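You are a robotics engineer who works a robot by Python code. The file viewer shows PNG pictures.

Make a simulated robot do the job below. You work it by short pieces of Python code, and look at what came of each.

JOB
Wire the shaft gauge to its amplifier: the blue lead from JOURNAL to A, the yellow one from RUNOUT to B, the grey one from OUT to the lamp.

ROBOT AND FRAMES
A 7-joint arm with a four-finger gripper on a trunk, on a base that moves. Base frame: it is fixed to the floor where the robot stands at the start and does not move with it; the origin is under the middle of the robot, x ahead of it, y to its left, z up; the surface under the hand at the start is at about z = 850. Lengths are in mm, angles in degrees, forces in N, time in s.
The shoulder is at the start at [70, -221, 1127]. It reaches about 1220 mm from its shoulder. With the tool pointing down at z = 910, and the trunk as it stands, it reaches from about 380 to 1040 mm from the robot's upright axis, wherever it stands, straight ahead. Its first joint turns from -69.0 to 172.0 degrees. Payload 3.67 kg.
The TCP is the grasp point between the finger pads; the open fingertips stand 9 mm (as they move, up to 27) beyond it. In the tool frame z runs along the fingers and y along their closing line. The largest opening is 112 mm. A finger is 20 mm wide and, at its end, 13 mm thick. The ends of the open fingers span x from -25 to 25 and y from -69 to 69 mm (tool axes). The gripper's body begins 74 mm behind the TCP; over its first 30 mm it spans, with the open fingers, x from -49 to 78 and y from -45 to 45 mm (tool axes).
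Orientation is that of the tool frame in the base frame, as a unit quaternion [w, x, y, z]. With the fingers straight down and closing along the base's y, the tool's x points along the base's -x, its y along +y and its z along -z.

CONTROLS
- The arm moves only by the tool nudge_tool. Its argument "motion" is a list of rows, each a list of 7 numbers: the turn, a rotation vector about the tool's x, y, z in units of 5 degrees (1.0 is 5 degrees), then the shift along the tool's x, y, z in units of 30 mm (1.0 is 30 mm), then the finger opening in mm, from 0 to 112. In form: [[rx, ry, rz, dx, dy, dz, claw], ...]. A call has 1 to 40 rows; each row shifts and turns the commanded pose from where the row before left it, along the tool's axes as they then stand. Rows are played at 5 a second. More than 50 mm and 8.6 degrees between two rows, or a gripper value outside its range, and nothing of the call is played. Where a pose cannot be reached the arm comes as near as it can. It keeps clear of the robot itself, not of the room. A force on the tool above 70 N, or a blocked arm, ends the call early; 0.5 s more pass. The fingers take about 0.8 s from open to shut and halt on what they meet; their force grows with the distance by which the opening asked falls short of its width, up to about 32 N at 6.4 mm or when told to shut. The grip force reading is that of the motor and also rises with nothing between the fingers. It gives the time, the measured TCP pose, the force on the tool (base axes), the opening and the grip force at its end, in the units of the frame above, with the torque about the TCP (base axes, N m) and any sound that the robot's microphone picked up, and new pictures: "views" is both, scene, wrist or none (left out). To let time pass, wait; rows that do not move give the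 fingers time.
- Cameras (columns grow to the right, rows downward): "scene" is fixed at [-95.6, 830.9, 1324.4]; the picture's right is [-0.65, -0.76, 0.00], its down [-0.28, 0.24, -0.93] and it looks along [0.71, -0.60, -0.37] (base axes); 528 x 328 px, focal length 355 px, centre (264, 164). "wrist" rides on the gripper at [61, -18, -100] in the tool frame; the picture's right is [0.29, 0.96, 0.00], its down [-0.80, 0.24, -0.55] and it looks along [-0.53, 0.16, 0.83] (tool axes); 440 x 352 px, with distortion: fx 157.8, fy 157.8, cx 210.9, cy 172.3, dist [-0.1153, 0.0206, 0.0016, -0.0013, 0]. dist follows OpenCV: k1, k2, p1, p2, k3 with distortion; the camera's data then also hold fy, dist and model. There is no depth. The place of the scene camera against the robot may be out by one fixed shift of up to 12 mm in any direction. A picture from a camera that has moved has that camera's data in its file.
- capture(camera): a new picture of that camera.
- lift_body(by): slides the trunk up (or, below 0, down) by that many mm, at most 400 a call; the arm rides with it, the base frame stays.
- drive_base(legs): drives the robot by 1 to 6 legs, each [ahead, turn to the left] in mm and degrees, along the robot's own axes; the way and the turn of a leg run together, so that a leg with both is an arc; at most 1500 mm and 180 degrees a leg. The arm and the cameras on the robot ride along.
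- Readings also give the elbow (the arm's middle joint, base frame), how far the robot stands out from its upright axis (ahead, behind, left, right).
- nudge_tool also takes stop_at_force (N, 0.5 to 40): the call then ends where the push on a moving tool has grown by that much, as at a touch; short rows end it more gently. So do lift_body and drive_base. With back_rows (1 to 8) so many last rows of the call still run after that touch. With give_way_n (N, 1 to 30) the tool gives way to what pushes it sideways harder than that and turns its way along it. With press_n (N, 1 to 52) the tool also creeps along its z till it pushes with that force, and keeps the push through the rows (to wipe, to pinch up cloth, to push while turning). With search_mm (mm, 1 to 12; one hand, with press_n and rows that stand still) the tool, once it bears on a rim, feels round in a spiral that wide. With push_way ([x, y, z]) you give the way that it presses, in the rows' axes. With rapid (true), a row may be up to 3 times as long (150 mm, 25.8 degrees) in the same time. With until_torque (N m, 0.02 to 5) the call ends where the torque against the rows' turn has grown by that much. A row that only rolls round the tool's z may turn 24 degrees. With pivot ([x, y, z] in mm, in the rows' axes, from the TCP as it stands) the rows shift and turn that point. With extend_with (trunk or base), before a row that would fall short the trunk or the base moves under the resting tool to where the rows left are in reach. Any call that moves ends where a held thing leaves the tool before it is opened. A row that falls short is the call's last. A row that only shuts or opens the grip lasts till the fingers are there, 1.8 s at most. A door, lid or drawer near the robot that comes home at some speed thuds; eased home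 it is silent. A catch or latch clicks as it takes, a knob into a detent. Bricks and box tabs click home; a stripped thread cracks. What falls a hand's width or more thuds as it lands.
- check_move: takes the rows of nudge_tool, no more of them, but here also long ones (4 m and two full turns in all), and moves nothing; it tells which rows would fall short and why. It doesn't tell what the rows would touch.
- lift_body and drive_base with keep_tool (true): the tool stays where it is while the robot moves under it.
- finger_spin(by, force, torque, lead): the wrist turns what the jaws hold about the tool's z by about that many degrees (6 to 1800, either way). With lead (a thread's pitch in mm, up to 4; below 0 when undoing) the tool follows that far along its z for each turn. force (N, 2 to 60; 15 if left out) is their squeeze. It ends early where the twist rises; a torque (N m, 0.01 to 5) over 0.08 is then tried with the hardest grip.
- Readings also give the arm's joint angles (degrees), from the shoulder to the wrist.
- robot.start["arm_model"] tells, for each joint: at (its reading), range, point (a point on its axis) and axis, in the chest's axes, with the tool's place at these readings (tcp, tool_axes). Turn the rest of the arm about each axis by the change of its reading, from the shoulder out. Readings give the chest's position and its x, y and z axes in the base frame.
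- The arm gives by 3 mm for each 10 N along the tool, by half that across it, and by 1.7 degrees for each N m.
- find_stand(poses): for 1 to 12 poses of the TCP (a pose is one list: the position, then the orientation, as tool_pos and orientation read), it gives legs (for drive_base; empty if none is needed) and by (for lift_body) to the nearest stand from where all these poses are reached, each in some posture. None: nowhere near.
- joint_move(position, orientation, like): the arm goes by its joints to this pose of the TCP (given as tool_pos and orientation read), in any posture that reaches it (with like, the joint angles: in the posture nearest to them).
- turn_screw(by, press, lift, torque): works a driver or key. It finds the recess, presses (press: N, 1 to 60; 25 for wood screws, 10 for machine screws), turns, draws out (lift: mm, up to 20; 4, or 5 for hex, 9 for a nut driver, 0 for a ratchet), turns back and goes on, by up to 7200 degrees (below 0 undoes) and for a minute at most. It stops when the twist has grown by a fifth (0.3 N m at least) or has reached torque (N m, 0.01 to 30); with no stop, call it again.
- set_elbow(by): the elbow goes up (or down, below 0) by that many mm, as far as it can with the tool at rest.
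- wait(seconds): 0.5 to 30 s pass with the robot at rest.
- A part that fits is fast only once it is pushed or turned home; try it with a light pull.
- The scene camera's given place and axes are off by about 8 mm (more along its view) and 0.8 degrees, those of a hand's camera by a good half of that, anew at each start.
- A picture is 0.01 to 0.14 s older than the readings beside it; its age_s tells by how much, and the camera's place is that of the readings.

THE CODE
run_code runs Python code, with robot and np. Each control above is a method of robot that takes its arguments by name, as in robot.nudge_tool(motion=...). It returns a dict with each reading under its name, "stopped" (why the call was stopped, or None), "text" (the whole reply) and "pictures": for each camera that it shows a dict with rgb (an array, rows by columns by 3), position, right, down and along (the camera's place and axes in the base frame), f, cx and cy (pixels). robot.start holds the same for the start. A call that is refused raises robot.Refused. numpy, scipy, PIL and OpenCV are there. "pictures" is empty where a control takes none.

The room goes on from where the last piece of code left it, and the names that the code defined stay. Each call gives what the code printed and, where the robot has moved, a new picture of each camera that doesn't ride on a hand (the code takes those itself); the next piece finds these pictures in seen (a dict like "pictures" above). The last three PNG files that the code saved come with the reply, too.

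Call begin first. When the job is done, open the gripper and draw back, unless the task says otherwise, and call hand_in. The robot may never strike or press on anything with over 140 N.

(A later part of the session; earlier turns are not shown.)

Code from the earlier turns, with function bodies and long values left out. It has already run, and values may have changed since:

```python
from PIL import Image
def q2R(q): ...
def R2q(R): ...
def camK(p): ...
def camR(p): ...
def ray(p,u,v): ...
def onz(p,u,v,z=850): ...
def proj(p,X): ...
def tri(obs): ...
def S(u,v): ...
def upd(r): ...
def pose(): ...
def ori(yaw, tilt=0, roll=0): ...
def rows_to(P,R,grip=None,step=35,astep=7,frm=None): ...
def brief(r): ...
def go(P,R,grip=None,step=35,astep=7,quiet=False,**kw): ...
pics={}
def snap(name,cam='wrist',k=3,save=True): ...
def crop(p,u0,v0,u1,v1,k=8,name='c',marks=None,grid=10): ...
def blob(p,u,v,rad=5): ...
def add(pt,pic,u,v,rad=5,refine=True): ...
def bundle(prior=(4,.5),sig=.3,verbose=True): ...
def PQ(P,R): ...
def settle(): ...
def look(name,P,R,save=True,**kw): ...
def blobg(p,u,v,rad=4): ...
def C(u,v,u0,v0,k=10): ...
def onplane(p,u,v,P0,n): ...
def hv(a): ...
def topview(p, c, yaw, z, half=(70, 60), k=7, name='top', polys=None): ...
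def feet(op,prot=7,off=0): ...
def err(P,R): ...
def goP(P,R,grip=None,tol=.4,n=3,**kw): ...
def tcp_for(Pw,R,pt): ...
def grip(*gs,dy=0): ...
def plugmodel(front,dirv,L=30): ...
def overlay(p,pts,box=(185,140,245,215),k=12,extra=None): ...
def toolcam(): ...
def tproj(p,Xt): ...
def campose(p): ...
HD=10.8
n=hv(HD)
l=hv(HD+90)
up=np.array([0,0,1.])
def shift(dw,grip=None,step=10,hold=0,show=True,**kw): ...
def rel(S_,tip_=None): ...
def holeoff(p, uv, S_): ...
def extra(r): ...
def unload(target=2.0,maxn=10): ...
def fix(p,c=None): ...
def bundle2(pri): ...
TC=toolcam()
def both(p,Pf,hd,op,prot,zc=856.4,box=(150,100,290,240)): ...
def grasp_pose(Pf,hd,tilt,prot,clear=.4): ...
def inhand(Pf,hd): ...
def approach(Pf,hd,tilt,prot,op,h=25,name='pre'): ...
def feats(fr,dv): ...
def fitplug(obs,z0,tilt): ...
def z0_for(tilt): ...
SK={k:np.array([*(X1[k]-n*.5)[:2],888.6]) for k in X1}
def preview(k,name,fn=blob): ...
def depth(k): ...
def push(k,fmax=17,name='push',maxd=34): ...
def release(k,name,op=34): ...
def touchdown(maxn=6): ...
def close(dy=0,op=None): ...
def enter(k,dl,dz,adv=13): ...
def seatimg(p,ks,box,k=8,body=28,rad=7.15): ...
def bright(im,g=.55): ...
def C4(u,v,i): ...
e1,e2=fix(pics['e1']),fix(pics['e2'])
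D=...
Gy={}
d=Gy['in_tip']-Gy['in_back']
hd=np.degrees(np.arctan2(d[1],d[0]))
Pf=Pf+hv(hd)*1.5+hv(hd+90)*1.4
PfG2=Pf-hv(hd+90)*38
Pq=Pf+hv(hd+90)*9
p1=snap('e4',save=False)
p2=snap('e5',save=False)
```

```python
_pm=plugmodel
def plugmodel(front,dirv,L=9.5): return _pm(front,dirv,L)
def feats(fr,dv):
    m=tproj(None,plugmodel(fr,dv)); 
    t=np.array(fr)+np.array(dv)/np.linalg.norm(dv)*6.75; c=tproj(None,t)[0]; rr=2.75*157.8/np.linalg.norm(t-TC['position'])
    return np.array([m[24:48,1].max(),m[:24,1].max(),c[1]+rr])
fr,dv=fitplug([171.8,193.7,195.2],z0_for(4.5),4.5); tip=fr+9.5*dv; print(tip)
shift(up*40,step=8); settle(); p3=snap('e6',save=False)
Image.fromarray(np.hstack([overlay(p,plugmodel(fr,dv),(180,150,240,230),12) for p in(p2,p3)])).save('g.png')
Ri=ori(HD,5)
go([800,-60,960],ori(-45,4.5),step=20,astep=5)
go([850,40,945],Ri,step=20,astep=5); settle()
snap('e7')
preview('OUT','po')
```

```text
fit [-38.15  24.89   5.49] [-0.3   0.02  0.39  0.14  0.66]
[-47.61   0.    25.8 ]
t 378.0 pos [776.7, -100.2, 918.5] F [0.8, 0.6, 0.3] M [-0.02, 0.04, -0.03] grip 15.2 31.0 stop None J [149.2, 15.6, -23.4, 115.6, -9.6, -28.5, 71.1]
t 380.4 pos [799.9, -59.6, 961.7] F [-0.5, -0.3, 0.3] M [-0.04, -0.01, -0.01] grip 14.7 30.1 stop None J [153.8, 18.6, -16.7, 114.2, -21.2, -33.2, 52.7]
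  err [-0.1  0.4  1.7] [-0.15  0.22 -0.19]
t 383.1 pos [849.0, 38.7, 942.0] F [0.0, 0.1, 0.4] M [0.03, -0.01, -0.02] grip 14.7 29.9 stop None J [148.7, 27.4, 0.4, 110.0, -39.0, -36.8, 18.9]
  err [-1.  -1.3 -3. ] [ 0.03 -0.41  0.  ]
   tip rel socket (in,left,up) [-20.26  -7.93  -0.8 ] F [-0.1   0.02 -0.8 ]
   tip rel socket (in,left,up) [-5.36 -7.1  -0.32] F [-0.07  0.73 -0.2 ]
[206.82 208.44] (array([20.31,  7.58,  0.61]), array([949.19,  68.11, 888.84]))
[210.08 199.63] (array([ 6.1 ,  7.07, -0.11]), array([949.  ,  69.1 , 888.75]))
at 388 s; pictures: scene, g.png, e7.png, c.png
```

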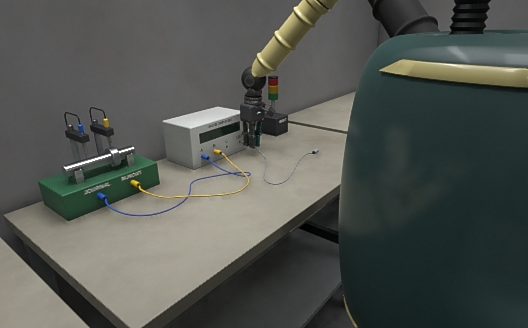

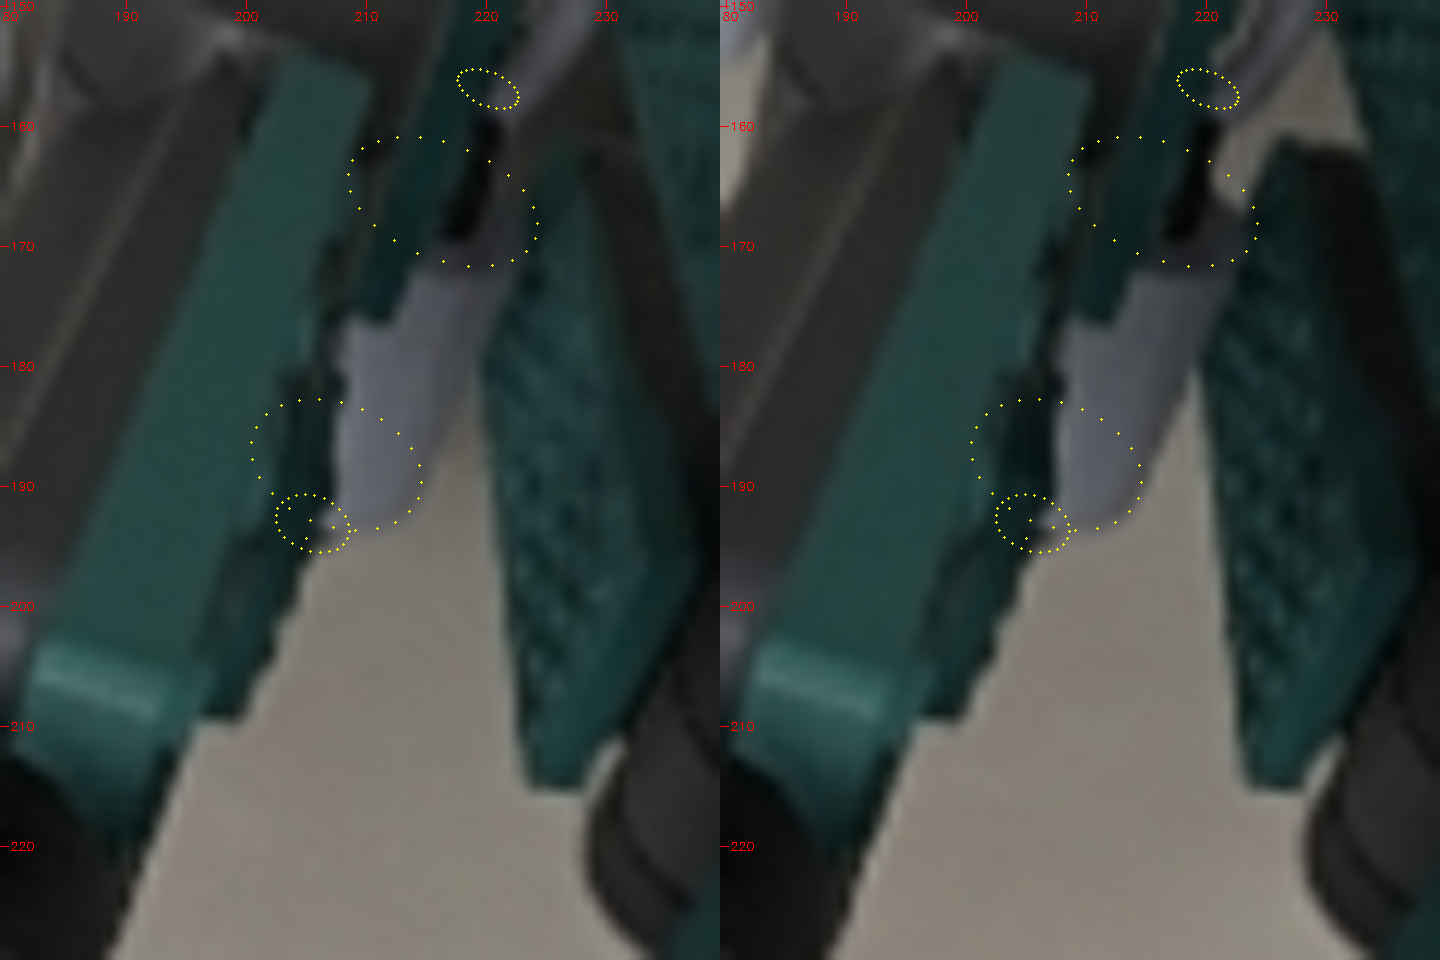

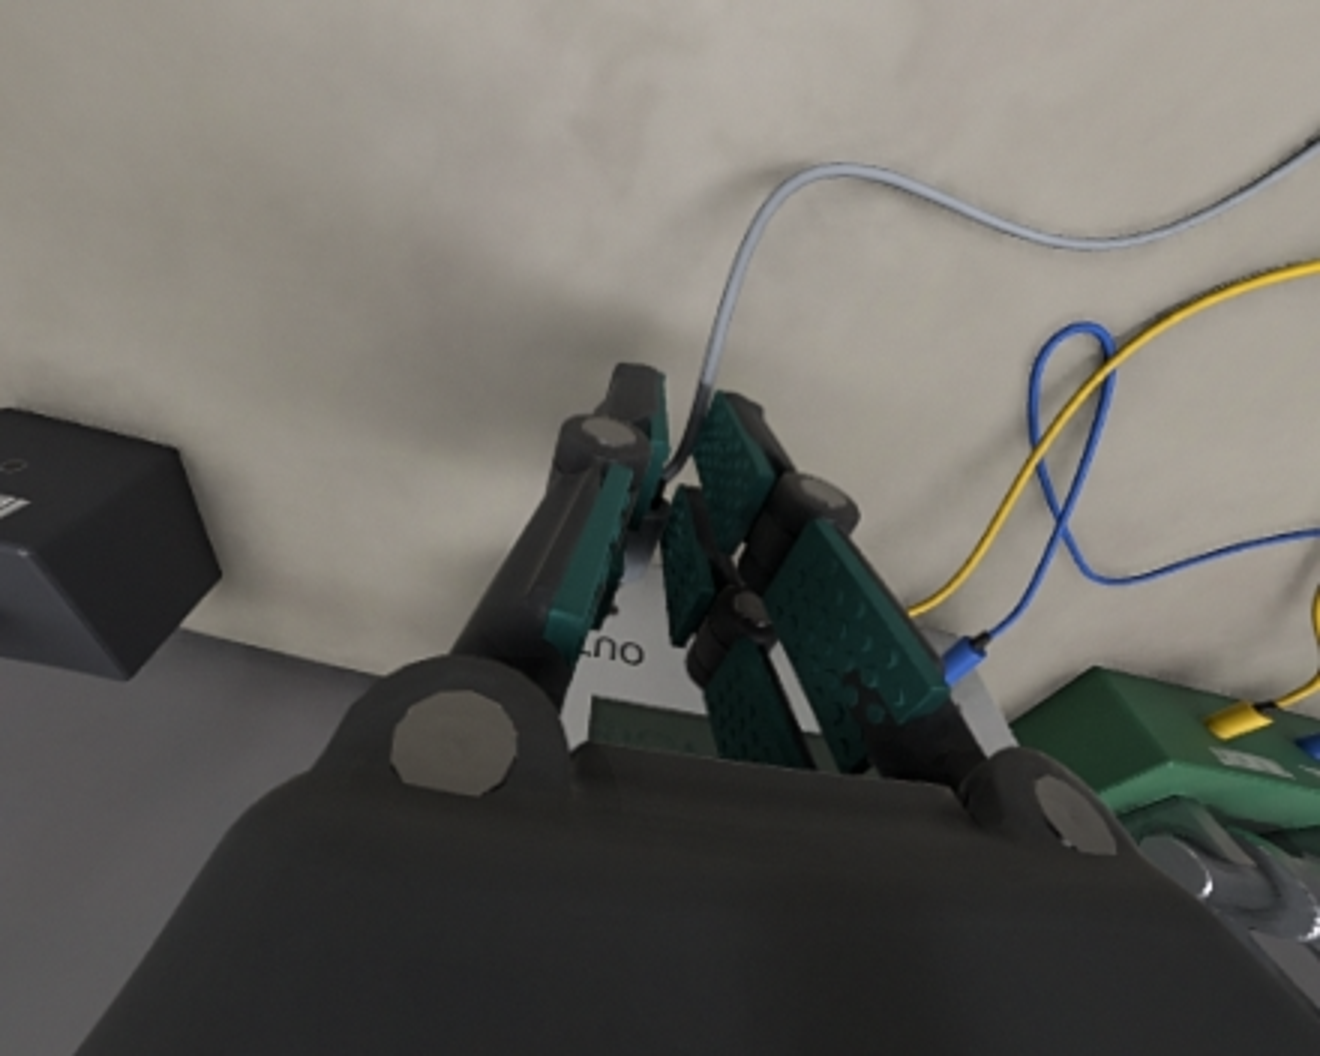

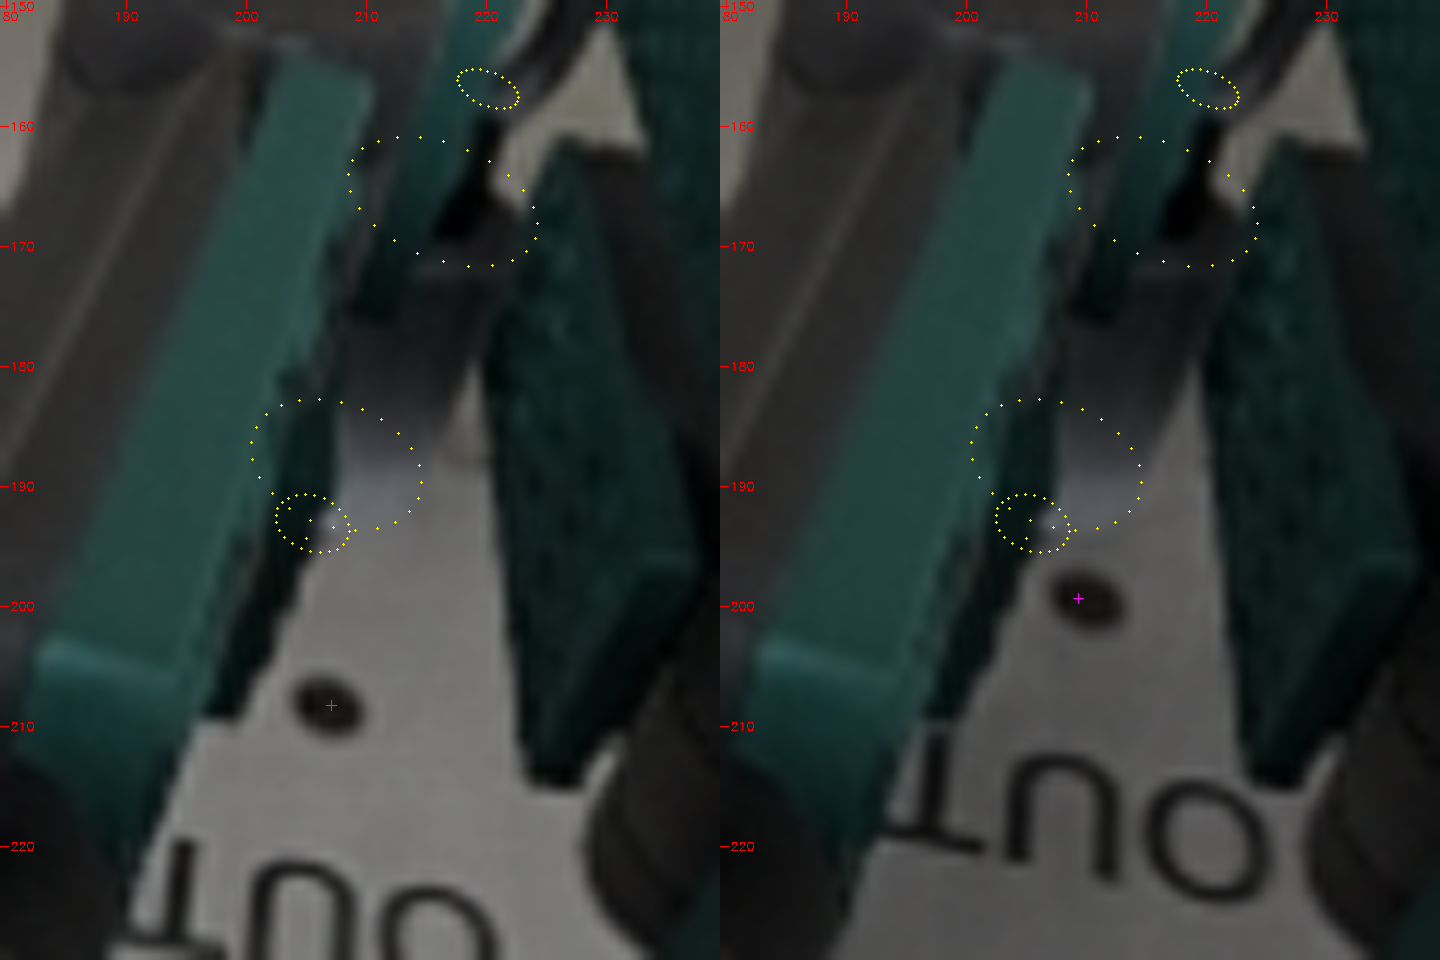

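```python
def creep(k,steps,s_=1.0,fmax=14):
    snapd=False
    for i in range(steps):
        r=shift(n*s_,step=s_,hold=4,show=False); Fm=np.array(r['mean force'])
        print('depth %.1f'%depth(k),'F',np.array([Fm@n,Fm@l,Fm[2]]),'M',r['moment'],r['grip_width'],extra(r))
        snapd|=any('heard' in x for x in extra(r))
        if Fm@n<-fmax or r['stopped']: break
    rel(SK[k]); p=snap('cr',save=False)
    Image.fromarray(overlay(p,plugmodel(fr,dv),(180,150,240,230),12,SK[k])).save('c.png')
    return snapd
shift(l*7.1+up*0.9,step=3,hold=2,show=False); rel(SK['OUT'])
shift(n*3,step=1,hold=0,show=False)
creep('OUT',7,1.0,6)
```

```text
tip rel socket (in,left,up) [-5.83  0.16 -0.31] F [-0.11 -1.1   0.8 ]
depth -1.4 F [-0.46  0.07  0.25] M [0.01, 0.02, 0.0] 14.7 []
depth -1.4 F [-0.51 -0.14  0.29] M [0.01, 0.01, 0.02] 14.7 []
depth -1.4 F [-1.9   0.38  0.74] M [0.05, -0.01, 0.06] 14.7 []
depth -1.3 F [-4.32  1.6   1.14] M [0.01, 0.04, 0.06] 14.7 []
depth -1.1 F [-6.87  0.69  3.1 ] M [0.02, -0.02, 0.02] 14.7 []
   tip rel socket (in,left,up) [-1.13 -1.66 -0.81] F [-6.77  0.27  2.9 ]
at 396 s; pictures: scene, c.png
```

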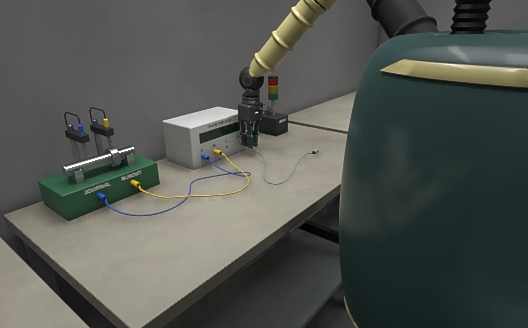

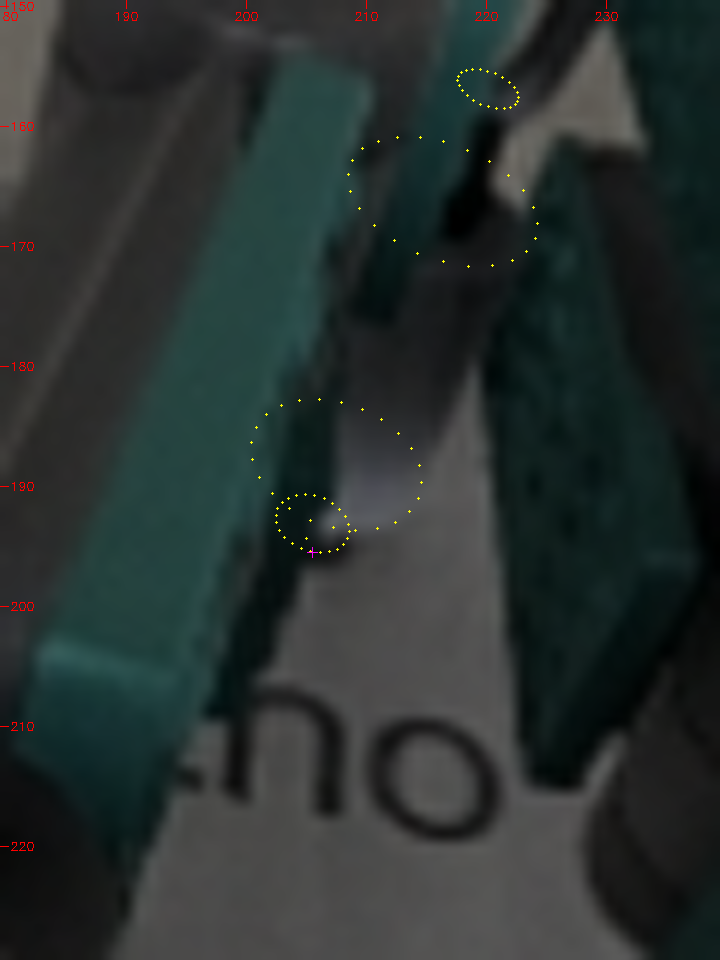

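```python
shift(-n*3,step=1.5,hold=0,show=False)
shift(l*.8+up*1.4,hold=2,show=False); rel(SK['OUT'])
creep('OUT',7,1.0,6)
```

```text
tip rel socket (in,left,up) [-0.11 -1.23  0.49] F [ 0.03 -1.43  0.2 ]
depth 0.3 F [-2.6  -0.27 -1.11] M [-0.05, 0.11, 0.0] 14.7 []
depth 0.7 F [-3.25 -1.67 -1.07] M [-0.07, 0.14, -0.03] 14.7 []
depth 1.0 F [-4.45 -1.75 -1.03] M [-0.09, 0.13, -0.11] 14.7 []
depth 1.5 F [-5.93 -1.6  -1.06] M [-0.08, 0.17, -0.07] 14.7 []
depth 1.9 F [-7.49 -3.22 -0.88] M [-0.09, 0.19, -0.14] 14.7 []
   tip rel socket (in,left,up) [ 1.92 -0.19 -0.42] F [-8.05 -3.76 -0.3 ]
at 403 s; pictures: scene, c.png
```

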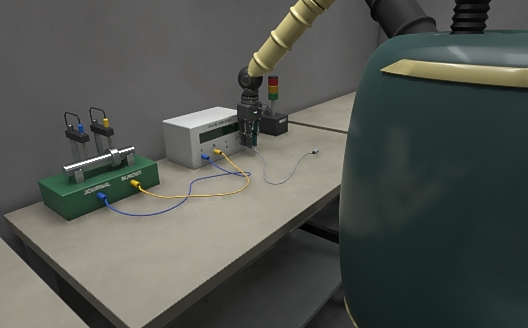

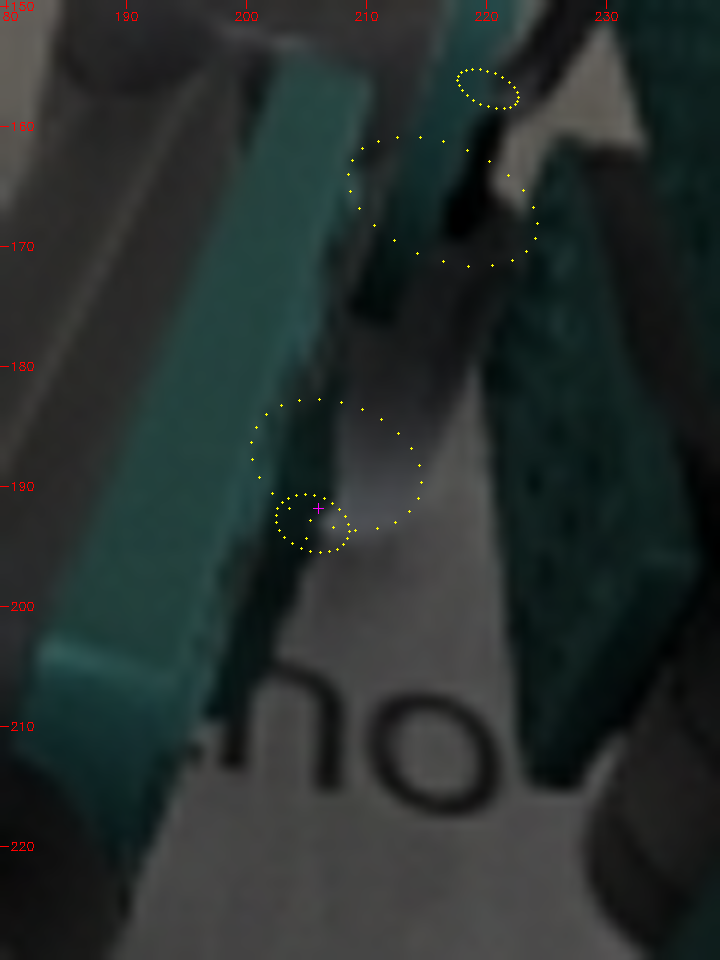

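```python
shift(-l*.8-up*.2,hold=2,show=False); rel(SK['OUT'])
creep('OUT',10,1.0,14)
```

```text
tip rel socket (in,left,up) [3.31 1.11 1.59] F [-6.88 -0.83 -0.7 ]
depth 3.4 F [-8.32 -0.14 -1.22] M [-0.06, 0.21, -0.02] 14.7 []
depth 4.4 F [-10.4    0.01  -1.22] M [-0.03, 0.27, -0.01] 14.7 []
depth 4.8 F [-11.85   0.06  -0.77] M [-0.06, 0.3, 0.0] 14.7 []
depth 4.9 F [-8.75 -0.16  0.77] M [-0.04, 0.16, 0.0] 14.7 []
depth 6.2 F [-8.93  0.8   0.69] M [-0.01, 0.16, 0.1] 14.7 []
depth 6.8 F [-10.29   0.35  -0.89] M [-0.09, 0.07, -0.01] 14.7 ['heard: snap']
depth 7.5 F [-15.52   0.38  -1.67] M [-0.06, 0.29, 0.0] 14.7 []
   tip rel socket (in,left,up) [ 7.47  1.21 -0.09] F [-11.83   0.93  -5.2 ]
at 411 s; pictures: scene, c.png
```

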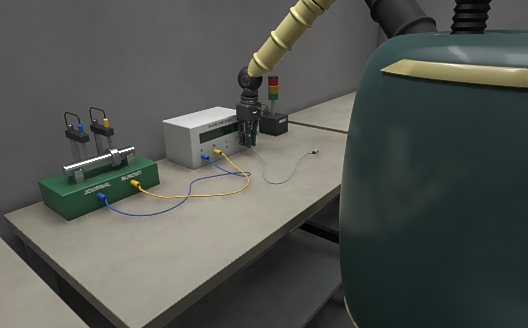

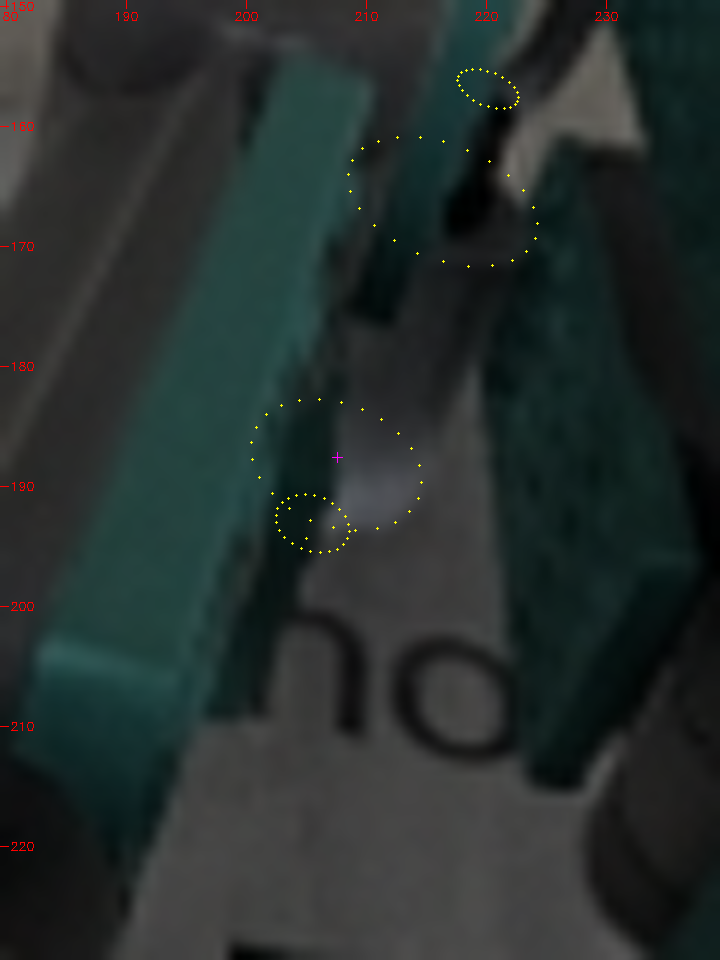

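```python
unload(2); rel(SK['OUT'])
shift(n*.5,hold=2,show=False)
grip(20,28,34)
shift(up*45-n*6,step=10,stop_at_force=8,show=False); shift(-n*40+up*5,step=20,show=False); grip(112); settle()
p=snap('ro',save=False)
Image.fromarray(seatimg(p,['OUT','C'],(150,130,290,230))).save('c.png')
go([800,-30,990],ori(-30,0))
look('e8',[755,-155,925],ori(-76,0))
Image.fromarray(topview(fix(pics['e8']),PfG2,hd,856.4,half=(80,60),name=None,polys=feet(34,8))).save('top.png')
```

```text
axial force 4.754753863290527
   tip rel socket (in,left,up) [ 7.6  -0.16  0.19] F [ 3.76  2.64 -1.  ]
t 420.2 pos [907.0, 60.6, 911.1] F [0.1, -0.9, -0.2] M [-0.03, -0.04, -0.04] grip 34.0 0.1 stop None J [140.3, 26.5, 4.6, 101.1, -37.5, -38.3, 17.8]
t 424.4 pos [862.3, 51.3, 960.0] F [-0.8, -0.8, 0.3] M [0.0, 0.0, -0.02] grip 111.6 0.1 stop None J [148.6, 26.8, 2.1, 107.7, -37.5, -39.6, 18.5]
t 426.6 pos [797.9, -28.8, 992.8] F [-0.6, 0.2, 0.7] M [0.03, 0.02, -0.03] grip 111.6 0.1 stop None J [156.8, 23.4, -10.9, 112.7, -25.2, -41.6, 43.1]
  err [-2.1  1.2  2.8] [ 0.19 -0.17 -0.13]
t 428.4 pos [758.0, -155.9, 924.4] F [-1.0, -0.1, -0.1] M [0.07, -0.03, 0.0] grip 111.6 0.0 stop None J [153.3, 23.0, -27.3, 114.4, -11.9, -32.2, 65.1]
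  err [ 3.  -0.9 -0.6] [-0.27  0.21  0.06]
at 429 s; pictures: scene, c.png, e8.png, top.png
```

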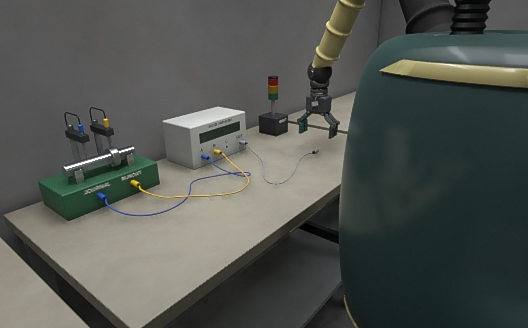

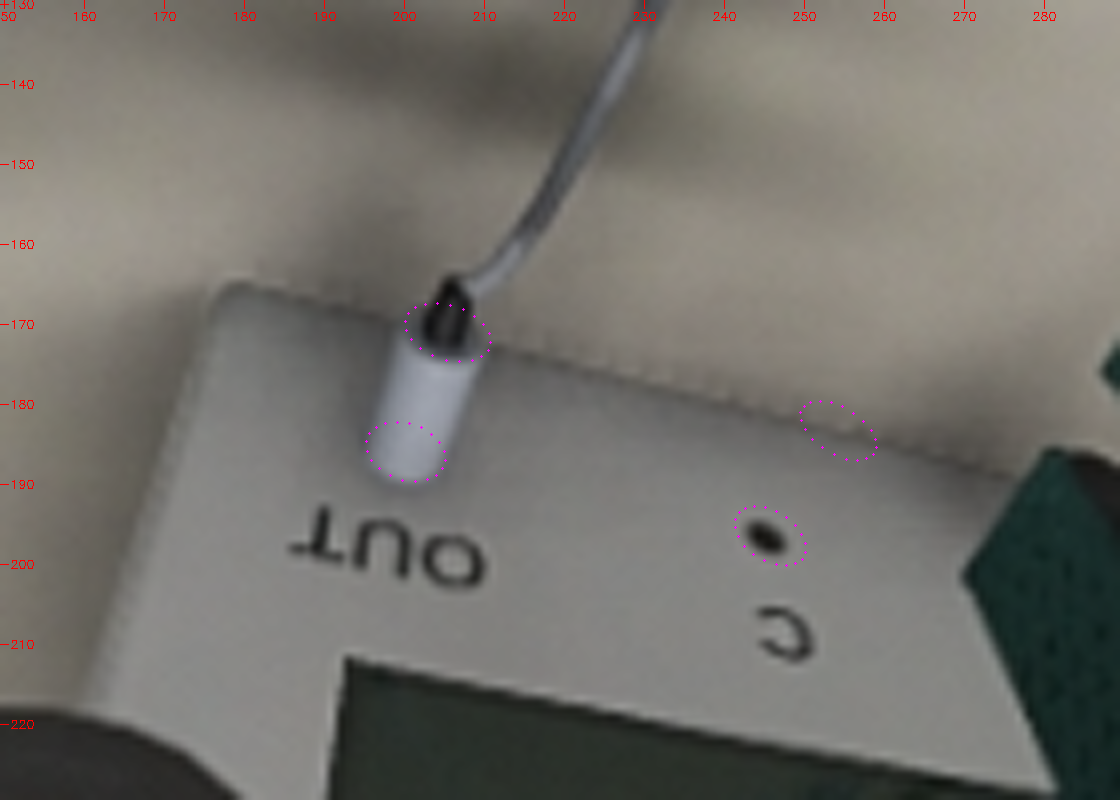

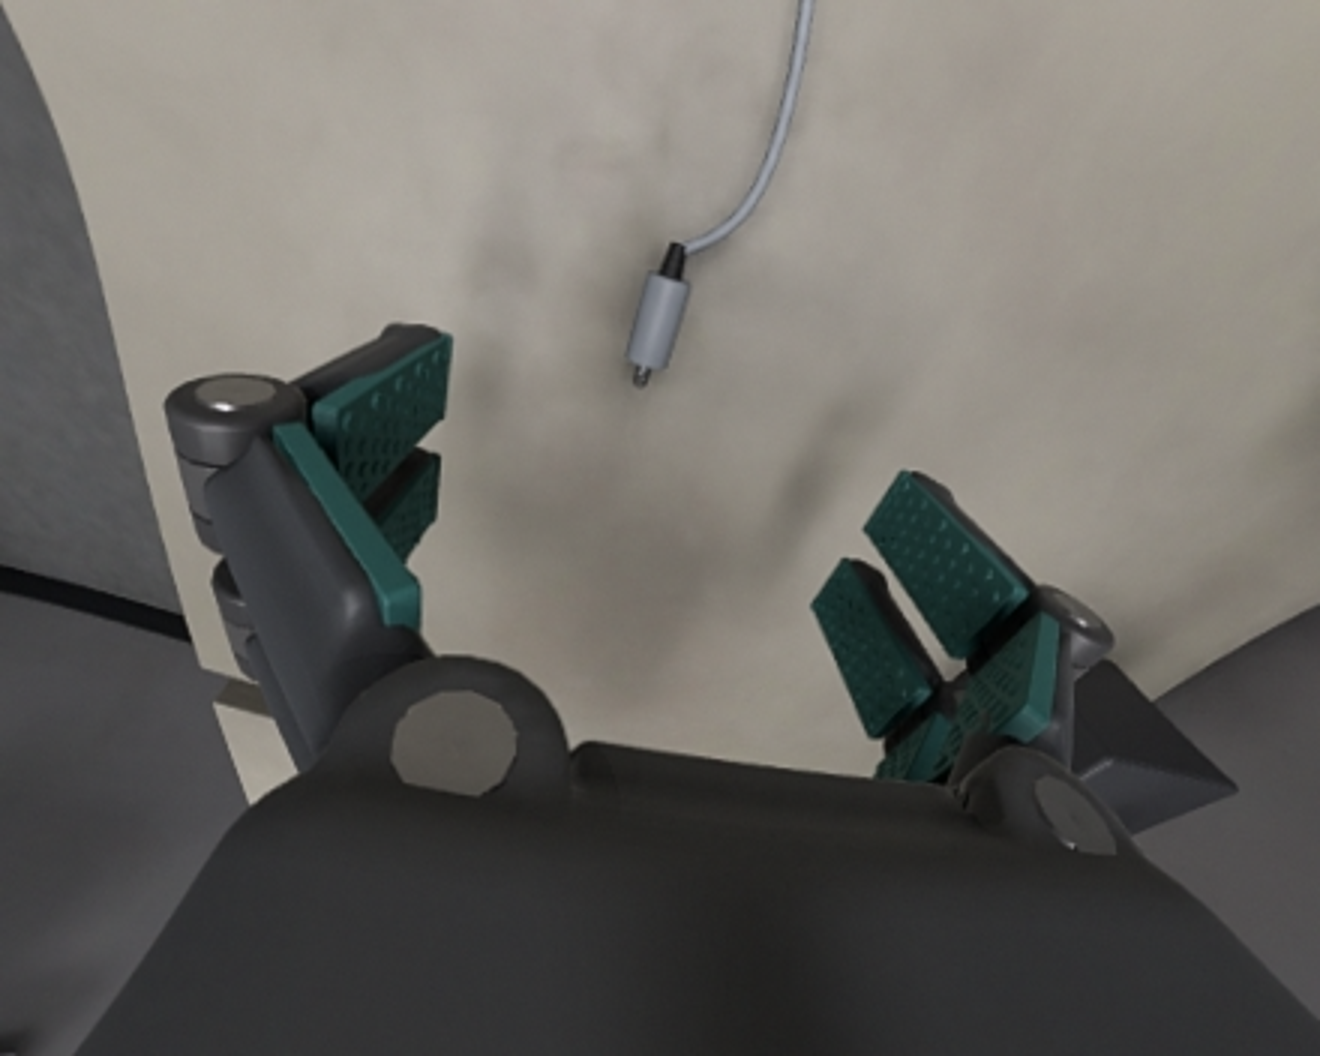

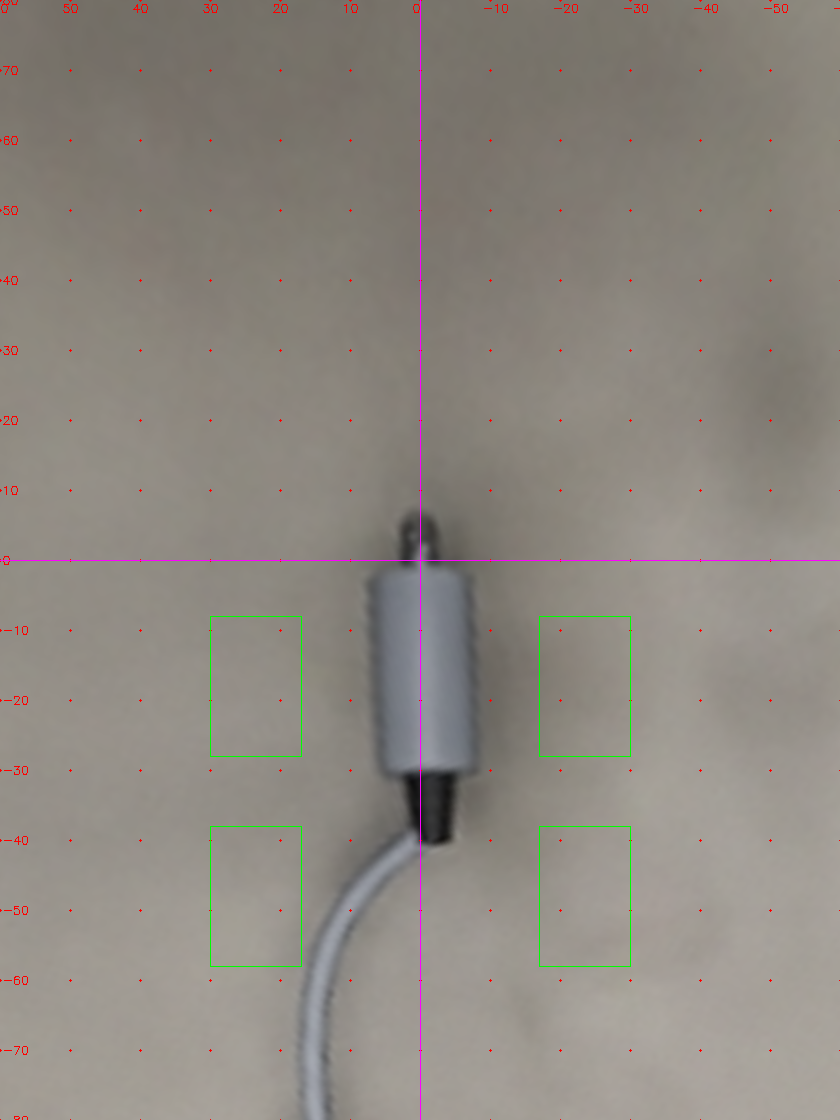

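```python
Pf=PfG2-hv(hd)*1.8; hd=hd+2.3
approach(Pf,hd,4,7.5,42)
```

```text
t 436.2 pos [739.0, -111.3, 879.4] F [0.3, 0.7, 0.2] M [0.02, -0.04, -0.02] grip 41.7 0.1 stop None J [148.3, 18.5, -24.5, 120.2, -12.5, -21.7, 69.0]
None
   pad corner rel plug front: along -7.4 left 1.0; rear tip clearance 1.5
at 436 s; pictures: scene, top.png
```

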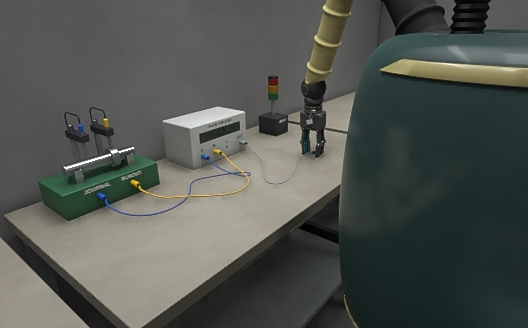

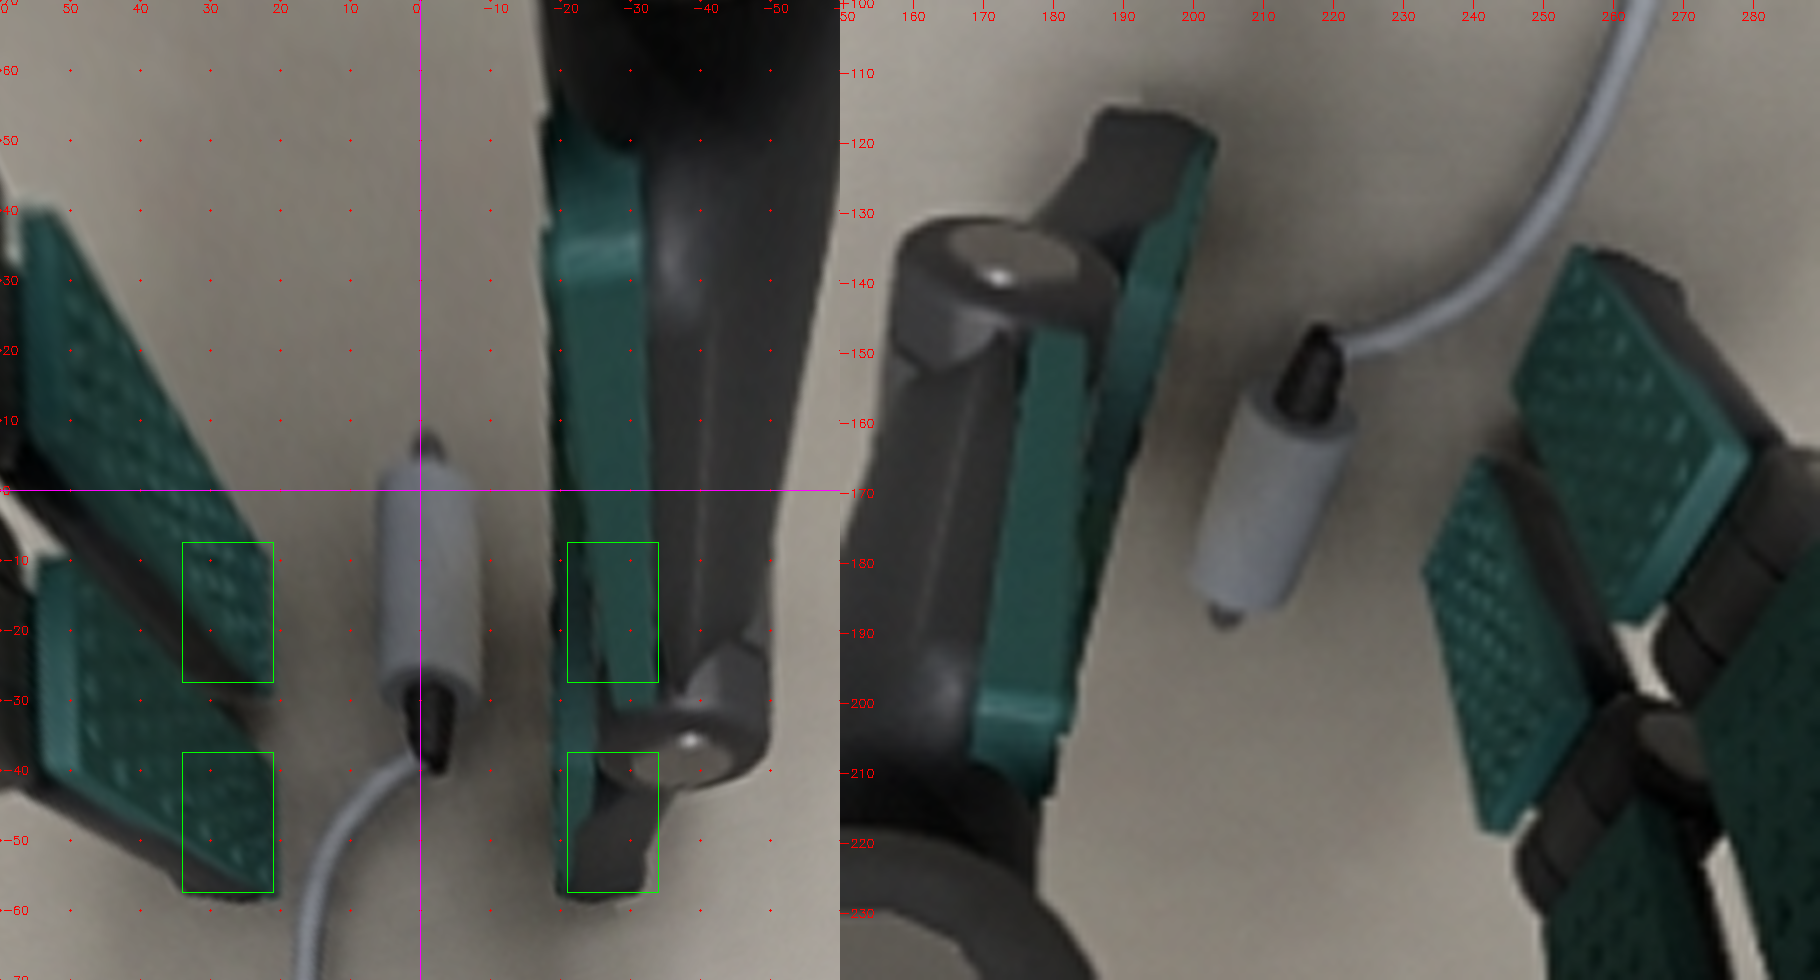

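```python
shift(-hv(hd)*1.5,hold=1,show=False)
touchdown()
close(-2)
p2=snap('e9',save=False)
shift(up*40,step=8); settle(); p3=snap('e10',save=False)
Image.fromarray(np.hstack([crop(p,180,150,240,230,12,None,grid=5) for p in (p2,p3)])).save('c.png')
```

```text
z 877.7 Fz 3.17
t 442.0 pos [736.1, -112.1, 878.0] F [0.1, -0.4, 0.6] M [0.01, 0.01, 0.01] grip 15.3 29.9 stop None J [148.4, 18.5, -24.8, 120.5, -12.2, -21.8, 69.1]
t 444.0 pos [735.3, -112.6, 918.6] F [0.2, -0.8, 0.0] M [0.04, 0.01, -0.01] grip 15.3 29.3 stop None J [152.6, 17.1, -25.7, 120.6, -11.6, -25.9, 68.3]
at 444 s; pictures: scene, c.png
```

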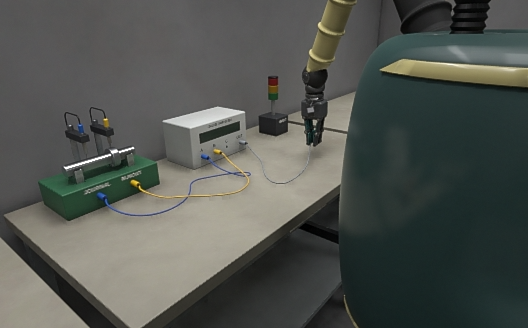

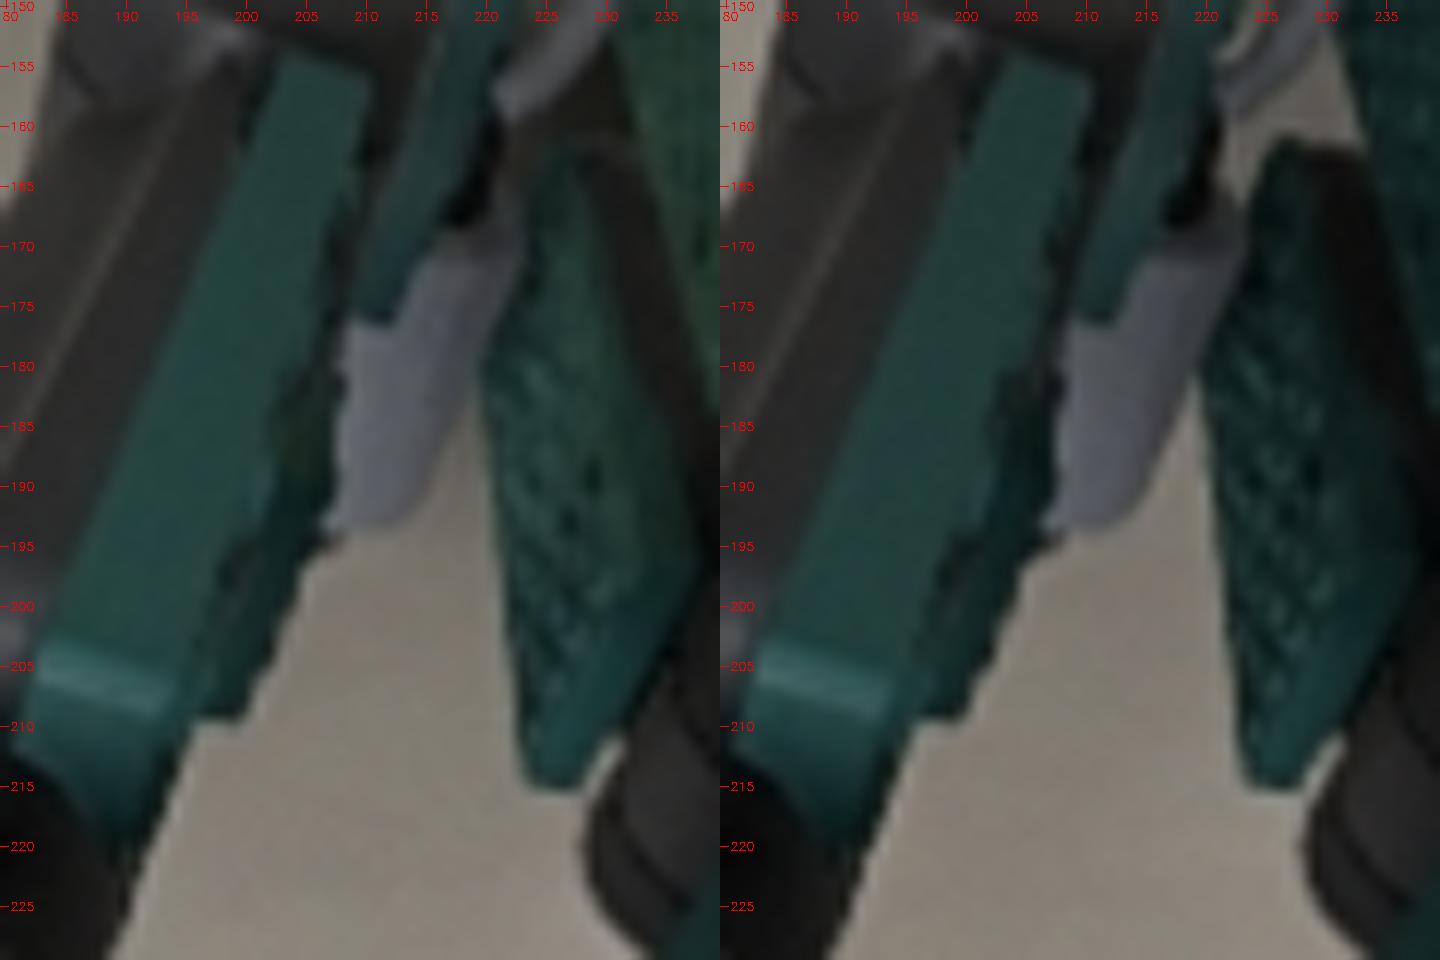

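```python
fr,dv=fitplug([170.8,193.7,195.4],z0_for(4),4); tip=fr+9.5*dv; print(tip)
Ri=ori(HD,4)
print(robot.check_move(motion=rows_to(tcp_for(SK['L']+n*12,Ri,tip),Ri))['text'])
go([790,-150,950],ori(-35,4),step=20,astep=5)
go([890,-215,930],Ri,step=20,astep=5); settle()
def ringc(p,u,v,rad):
    g=p['rgb'].astype(float).mean(2); 
    for it in range(3):
        ui,vi=int(round(u)),int(round(v)); yy,xx=np.mgrid[vi-6:vi+7,ui-6:ui+7]; w=g[yy,xx]; rr=np.hypot(xx-u,yy-v)
        bg=np.median(w[(rr>5)&(rr<6.2)]); d=np.clip(w-bg,0,None)*(rr<5); d=np.clip(d-.2*d.max(),0,None)
        u,v=(d*xx).sum()/d.sum(),(d*yy).sum()/d.sum()
    return u,v
preview('L','pl',ringc)
Image.fromarray(bright(np.array(Image.open('c.png')))).save('c.png')
```

```text
fit [-37.49  24.18   4.05] [ 0.08 -0.3   0.22 -0.03  0.04]
[-46.96   0.    24.86]
every row is in reach
t 446.6 pos [790.9, -145.8, 950.0] F [-0.3, -0.3, -0.2] M [-0.01, 0.01, -0.01] grip 14.9 29.3 stop None J [157.2, 28.1, -21.3, 112.5, -30.2, -34.6, 41.2]
  err [0.9 4.2 0. ] [-0.12 -0.16  0.31]
t 449.2 pos [890.8, -218.3, 931.1] F [-0.1, 0.4, -0.3] M [-0.05, -0.01, -0.02] grip 14.9 29.3 stop None J [151.8, 45.5, -10.0, 94.0, -43.0, -47.7, -2.3]
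  err [ 0.8 -3.3  1.1] [-0.24 -0.28 -0.02]
   tip rel socket (in,left,up) [-21.91  -6.94  -0.31] F [-0.3   1.08  0.  ]
   tip rel socket (in,left,up) [-3.85 -8.85 -1.31] F [-0.57  0.21  0.3 ]
[206.37 209.18] (array([20.97,  7.19,  0.47]), array([ 999.7 , -202.43,  888.37]))
[211.63 200.84] (array([4.12, 8.07, 2.52]), array([ 999.79, -202.89,  889.48]))
at 455 s; pictures: scene, c.png
```

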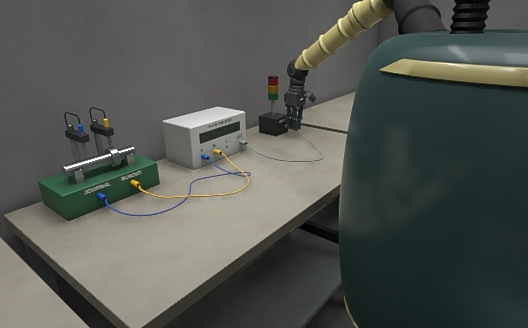

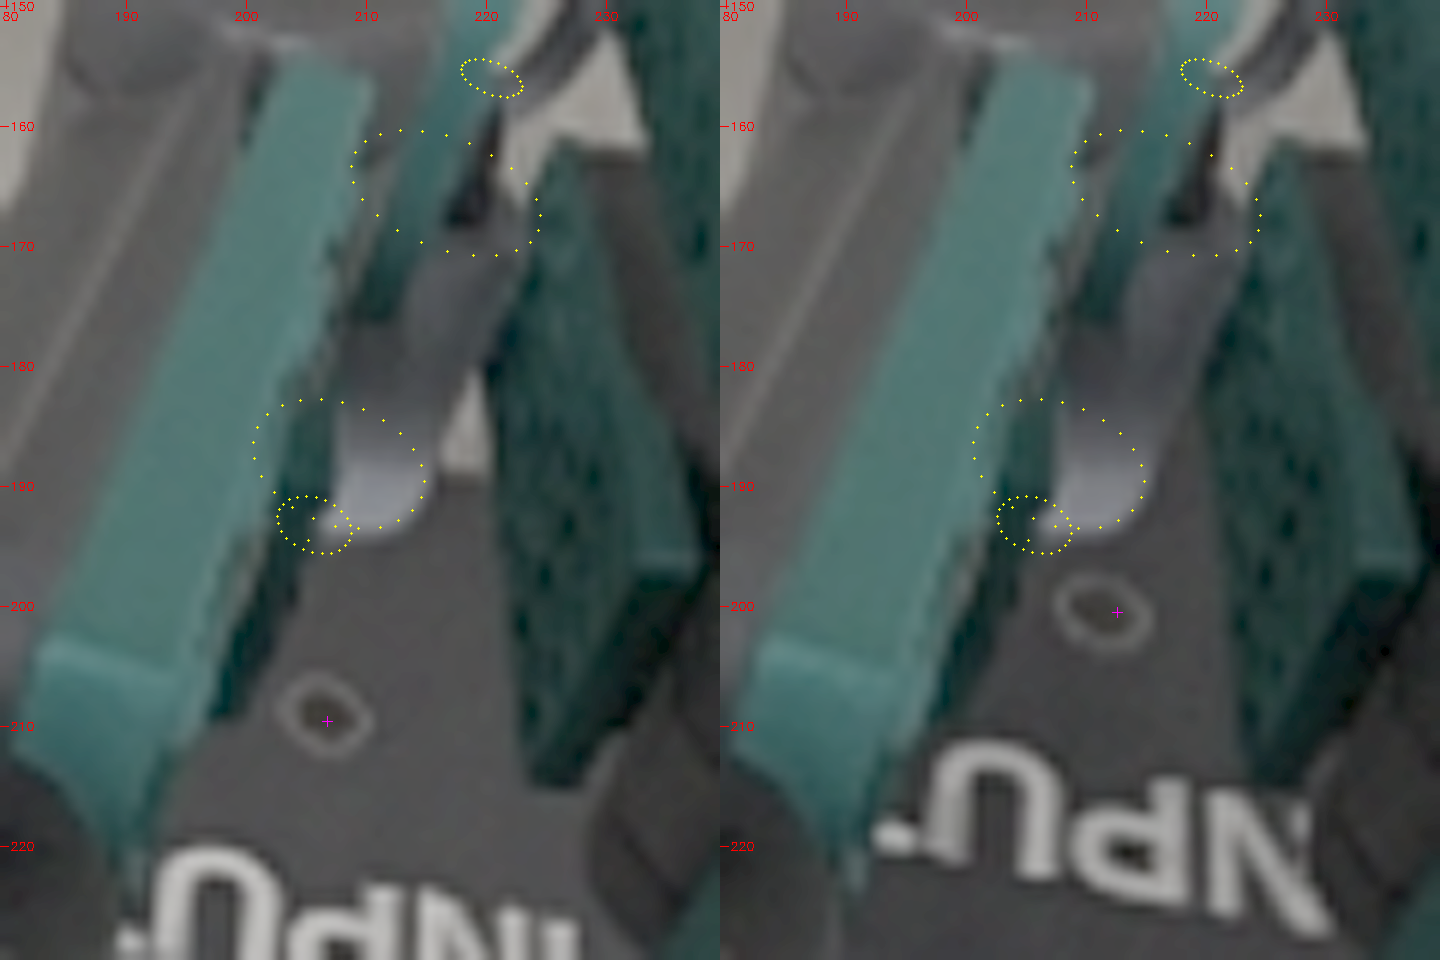

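```python
shift(l*8.0+up*3.0,step=3,hold=2,show=False); rel(SK['L'])
shift(n*1.5,step=1,hold=0,show=False)
creep('L',8,1.0,5)
```

```text
tip rel socket (in,left,up) [-6.1   0.13  3.19] F [-1.2   0.13 -0.4 ]
depth -2.1 F [-0.03 -0.    0.13] M [-0.01, -0.02, 0.0] 14.9 []
depth -1.9 F [0.04 0.41 0.15] M [0.0, -0.04, 0.0] 14.9 []
depth -1.2 F [-0.15  0.72 -0.87] M [-0.06, -0.02, 0.01] 14.9 []
depth 1.0 F [-0.83  0.61 -3.26] M [-0.04, 0.17, 0.0] 14.9 []
depth 1.4 F [-2.42  1.1  -3.02] M [-0.02, 0.21, 0.04] 14.9 []
depth 1.2 F [-3.    0.72 -1.87] M [0.01, 0.1, 0.04] 14.9 []
depth 0.9 F [-4.37 -0.44 -1.11] M [0.0, 0.12, -0.02] 14.9 []
depth 3.0 F [-4.77 -0.11 -2.66] M [-0.06, 0.21, -0.04] 14.9 []
   tip rel socket (in,left,up) [ 3.01 -0.64  1.13] F [-5.12 -0.14 -2.6 ]
at 466 s; pictures: scene, c.png
```

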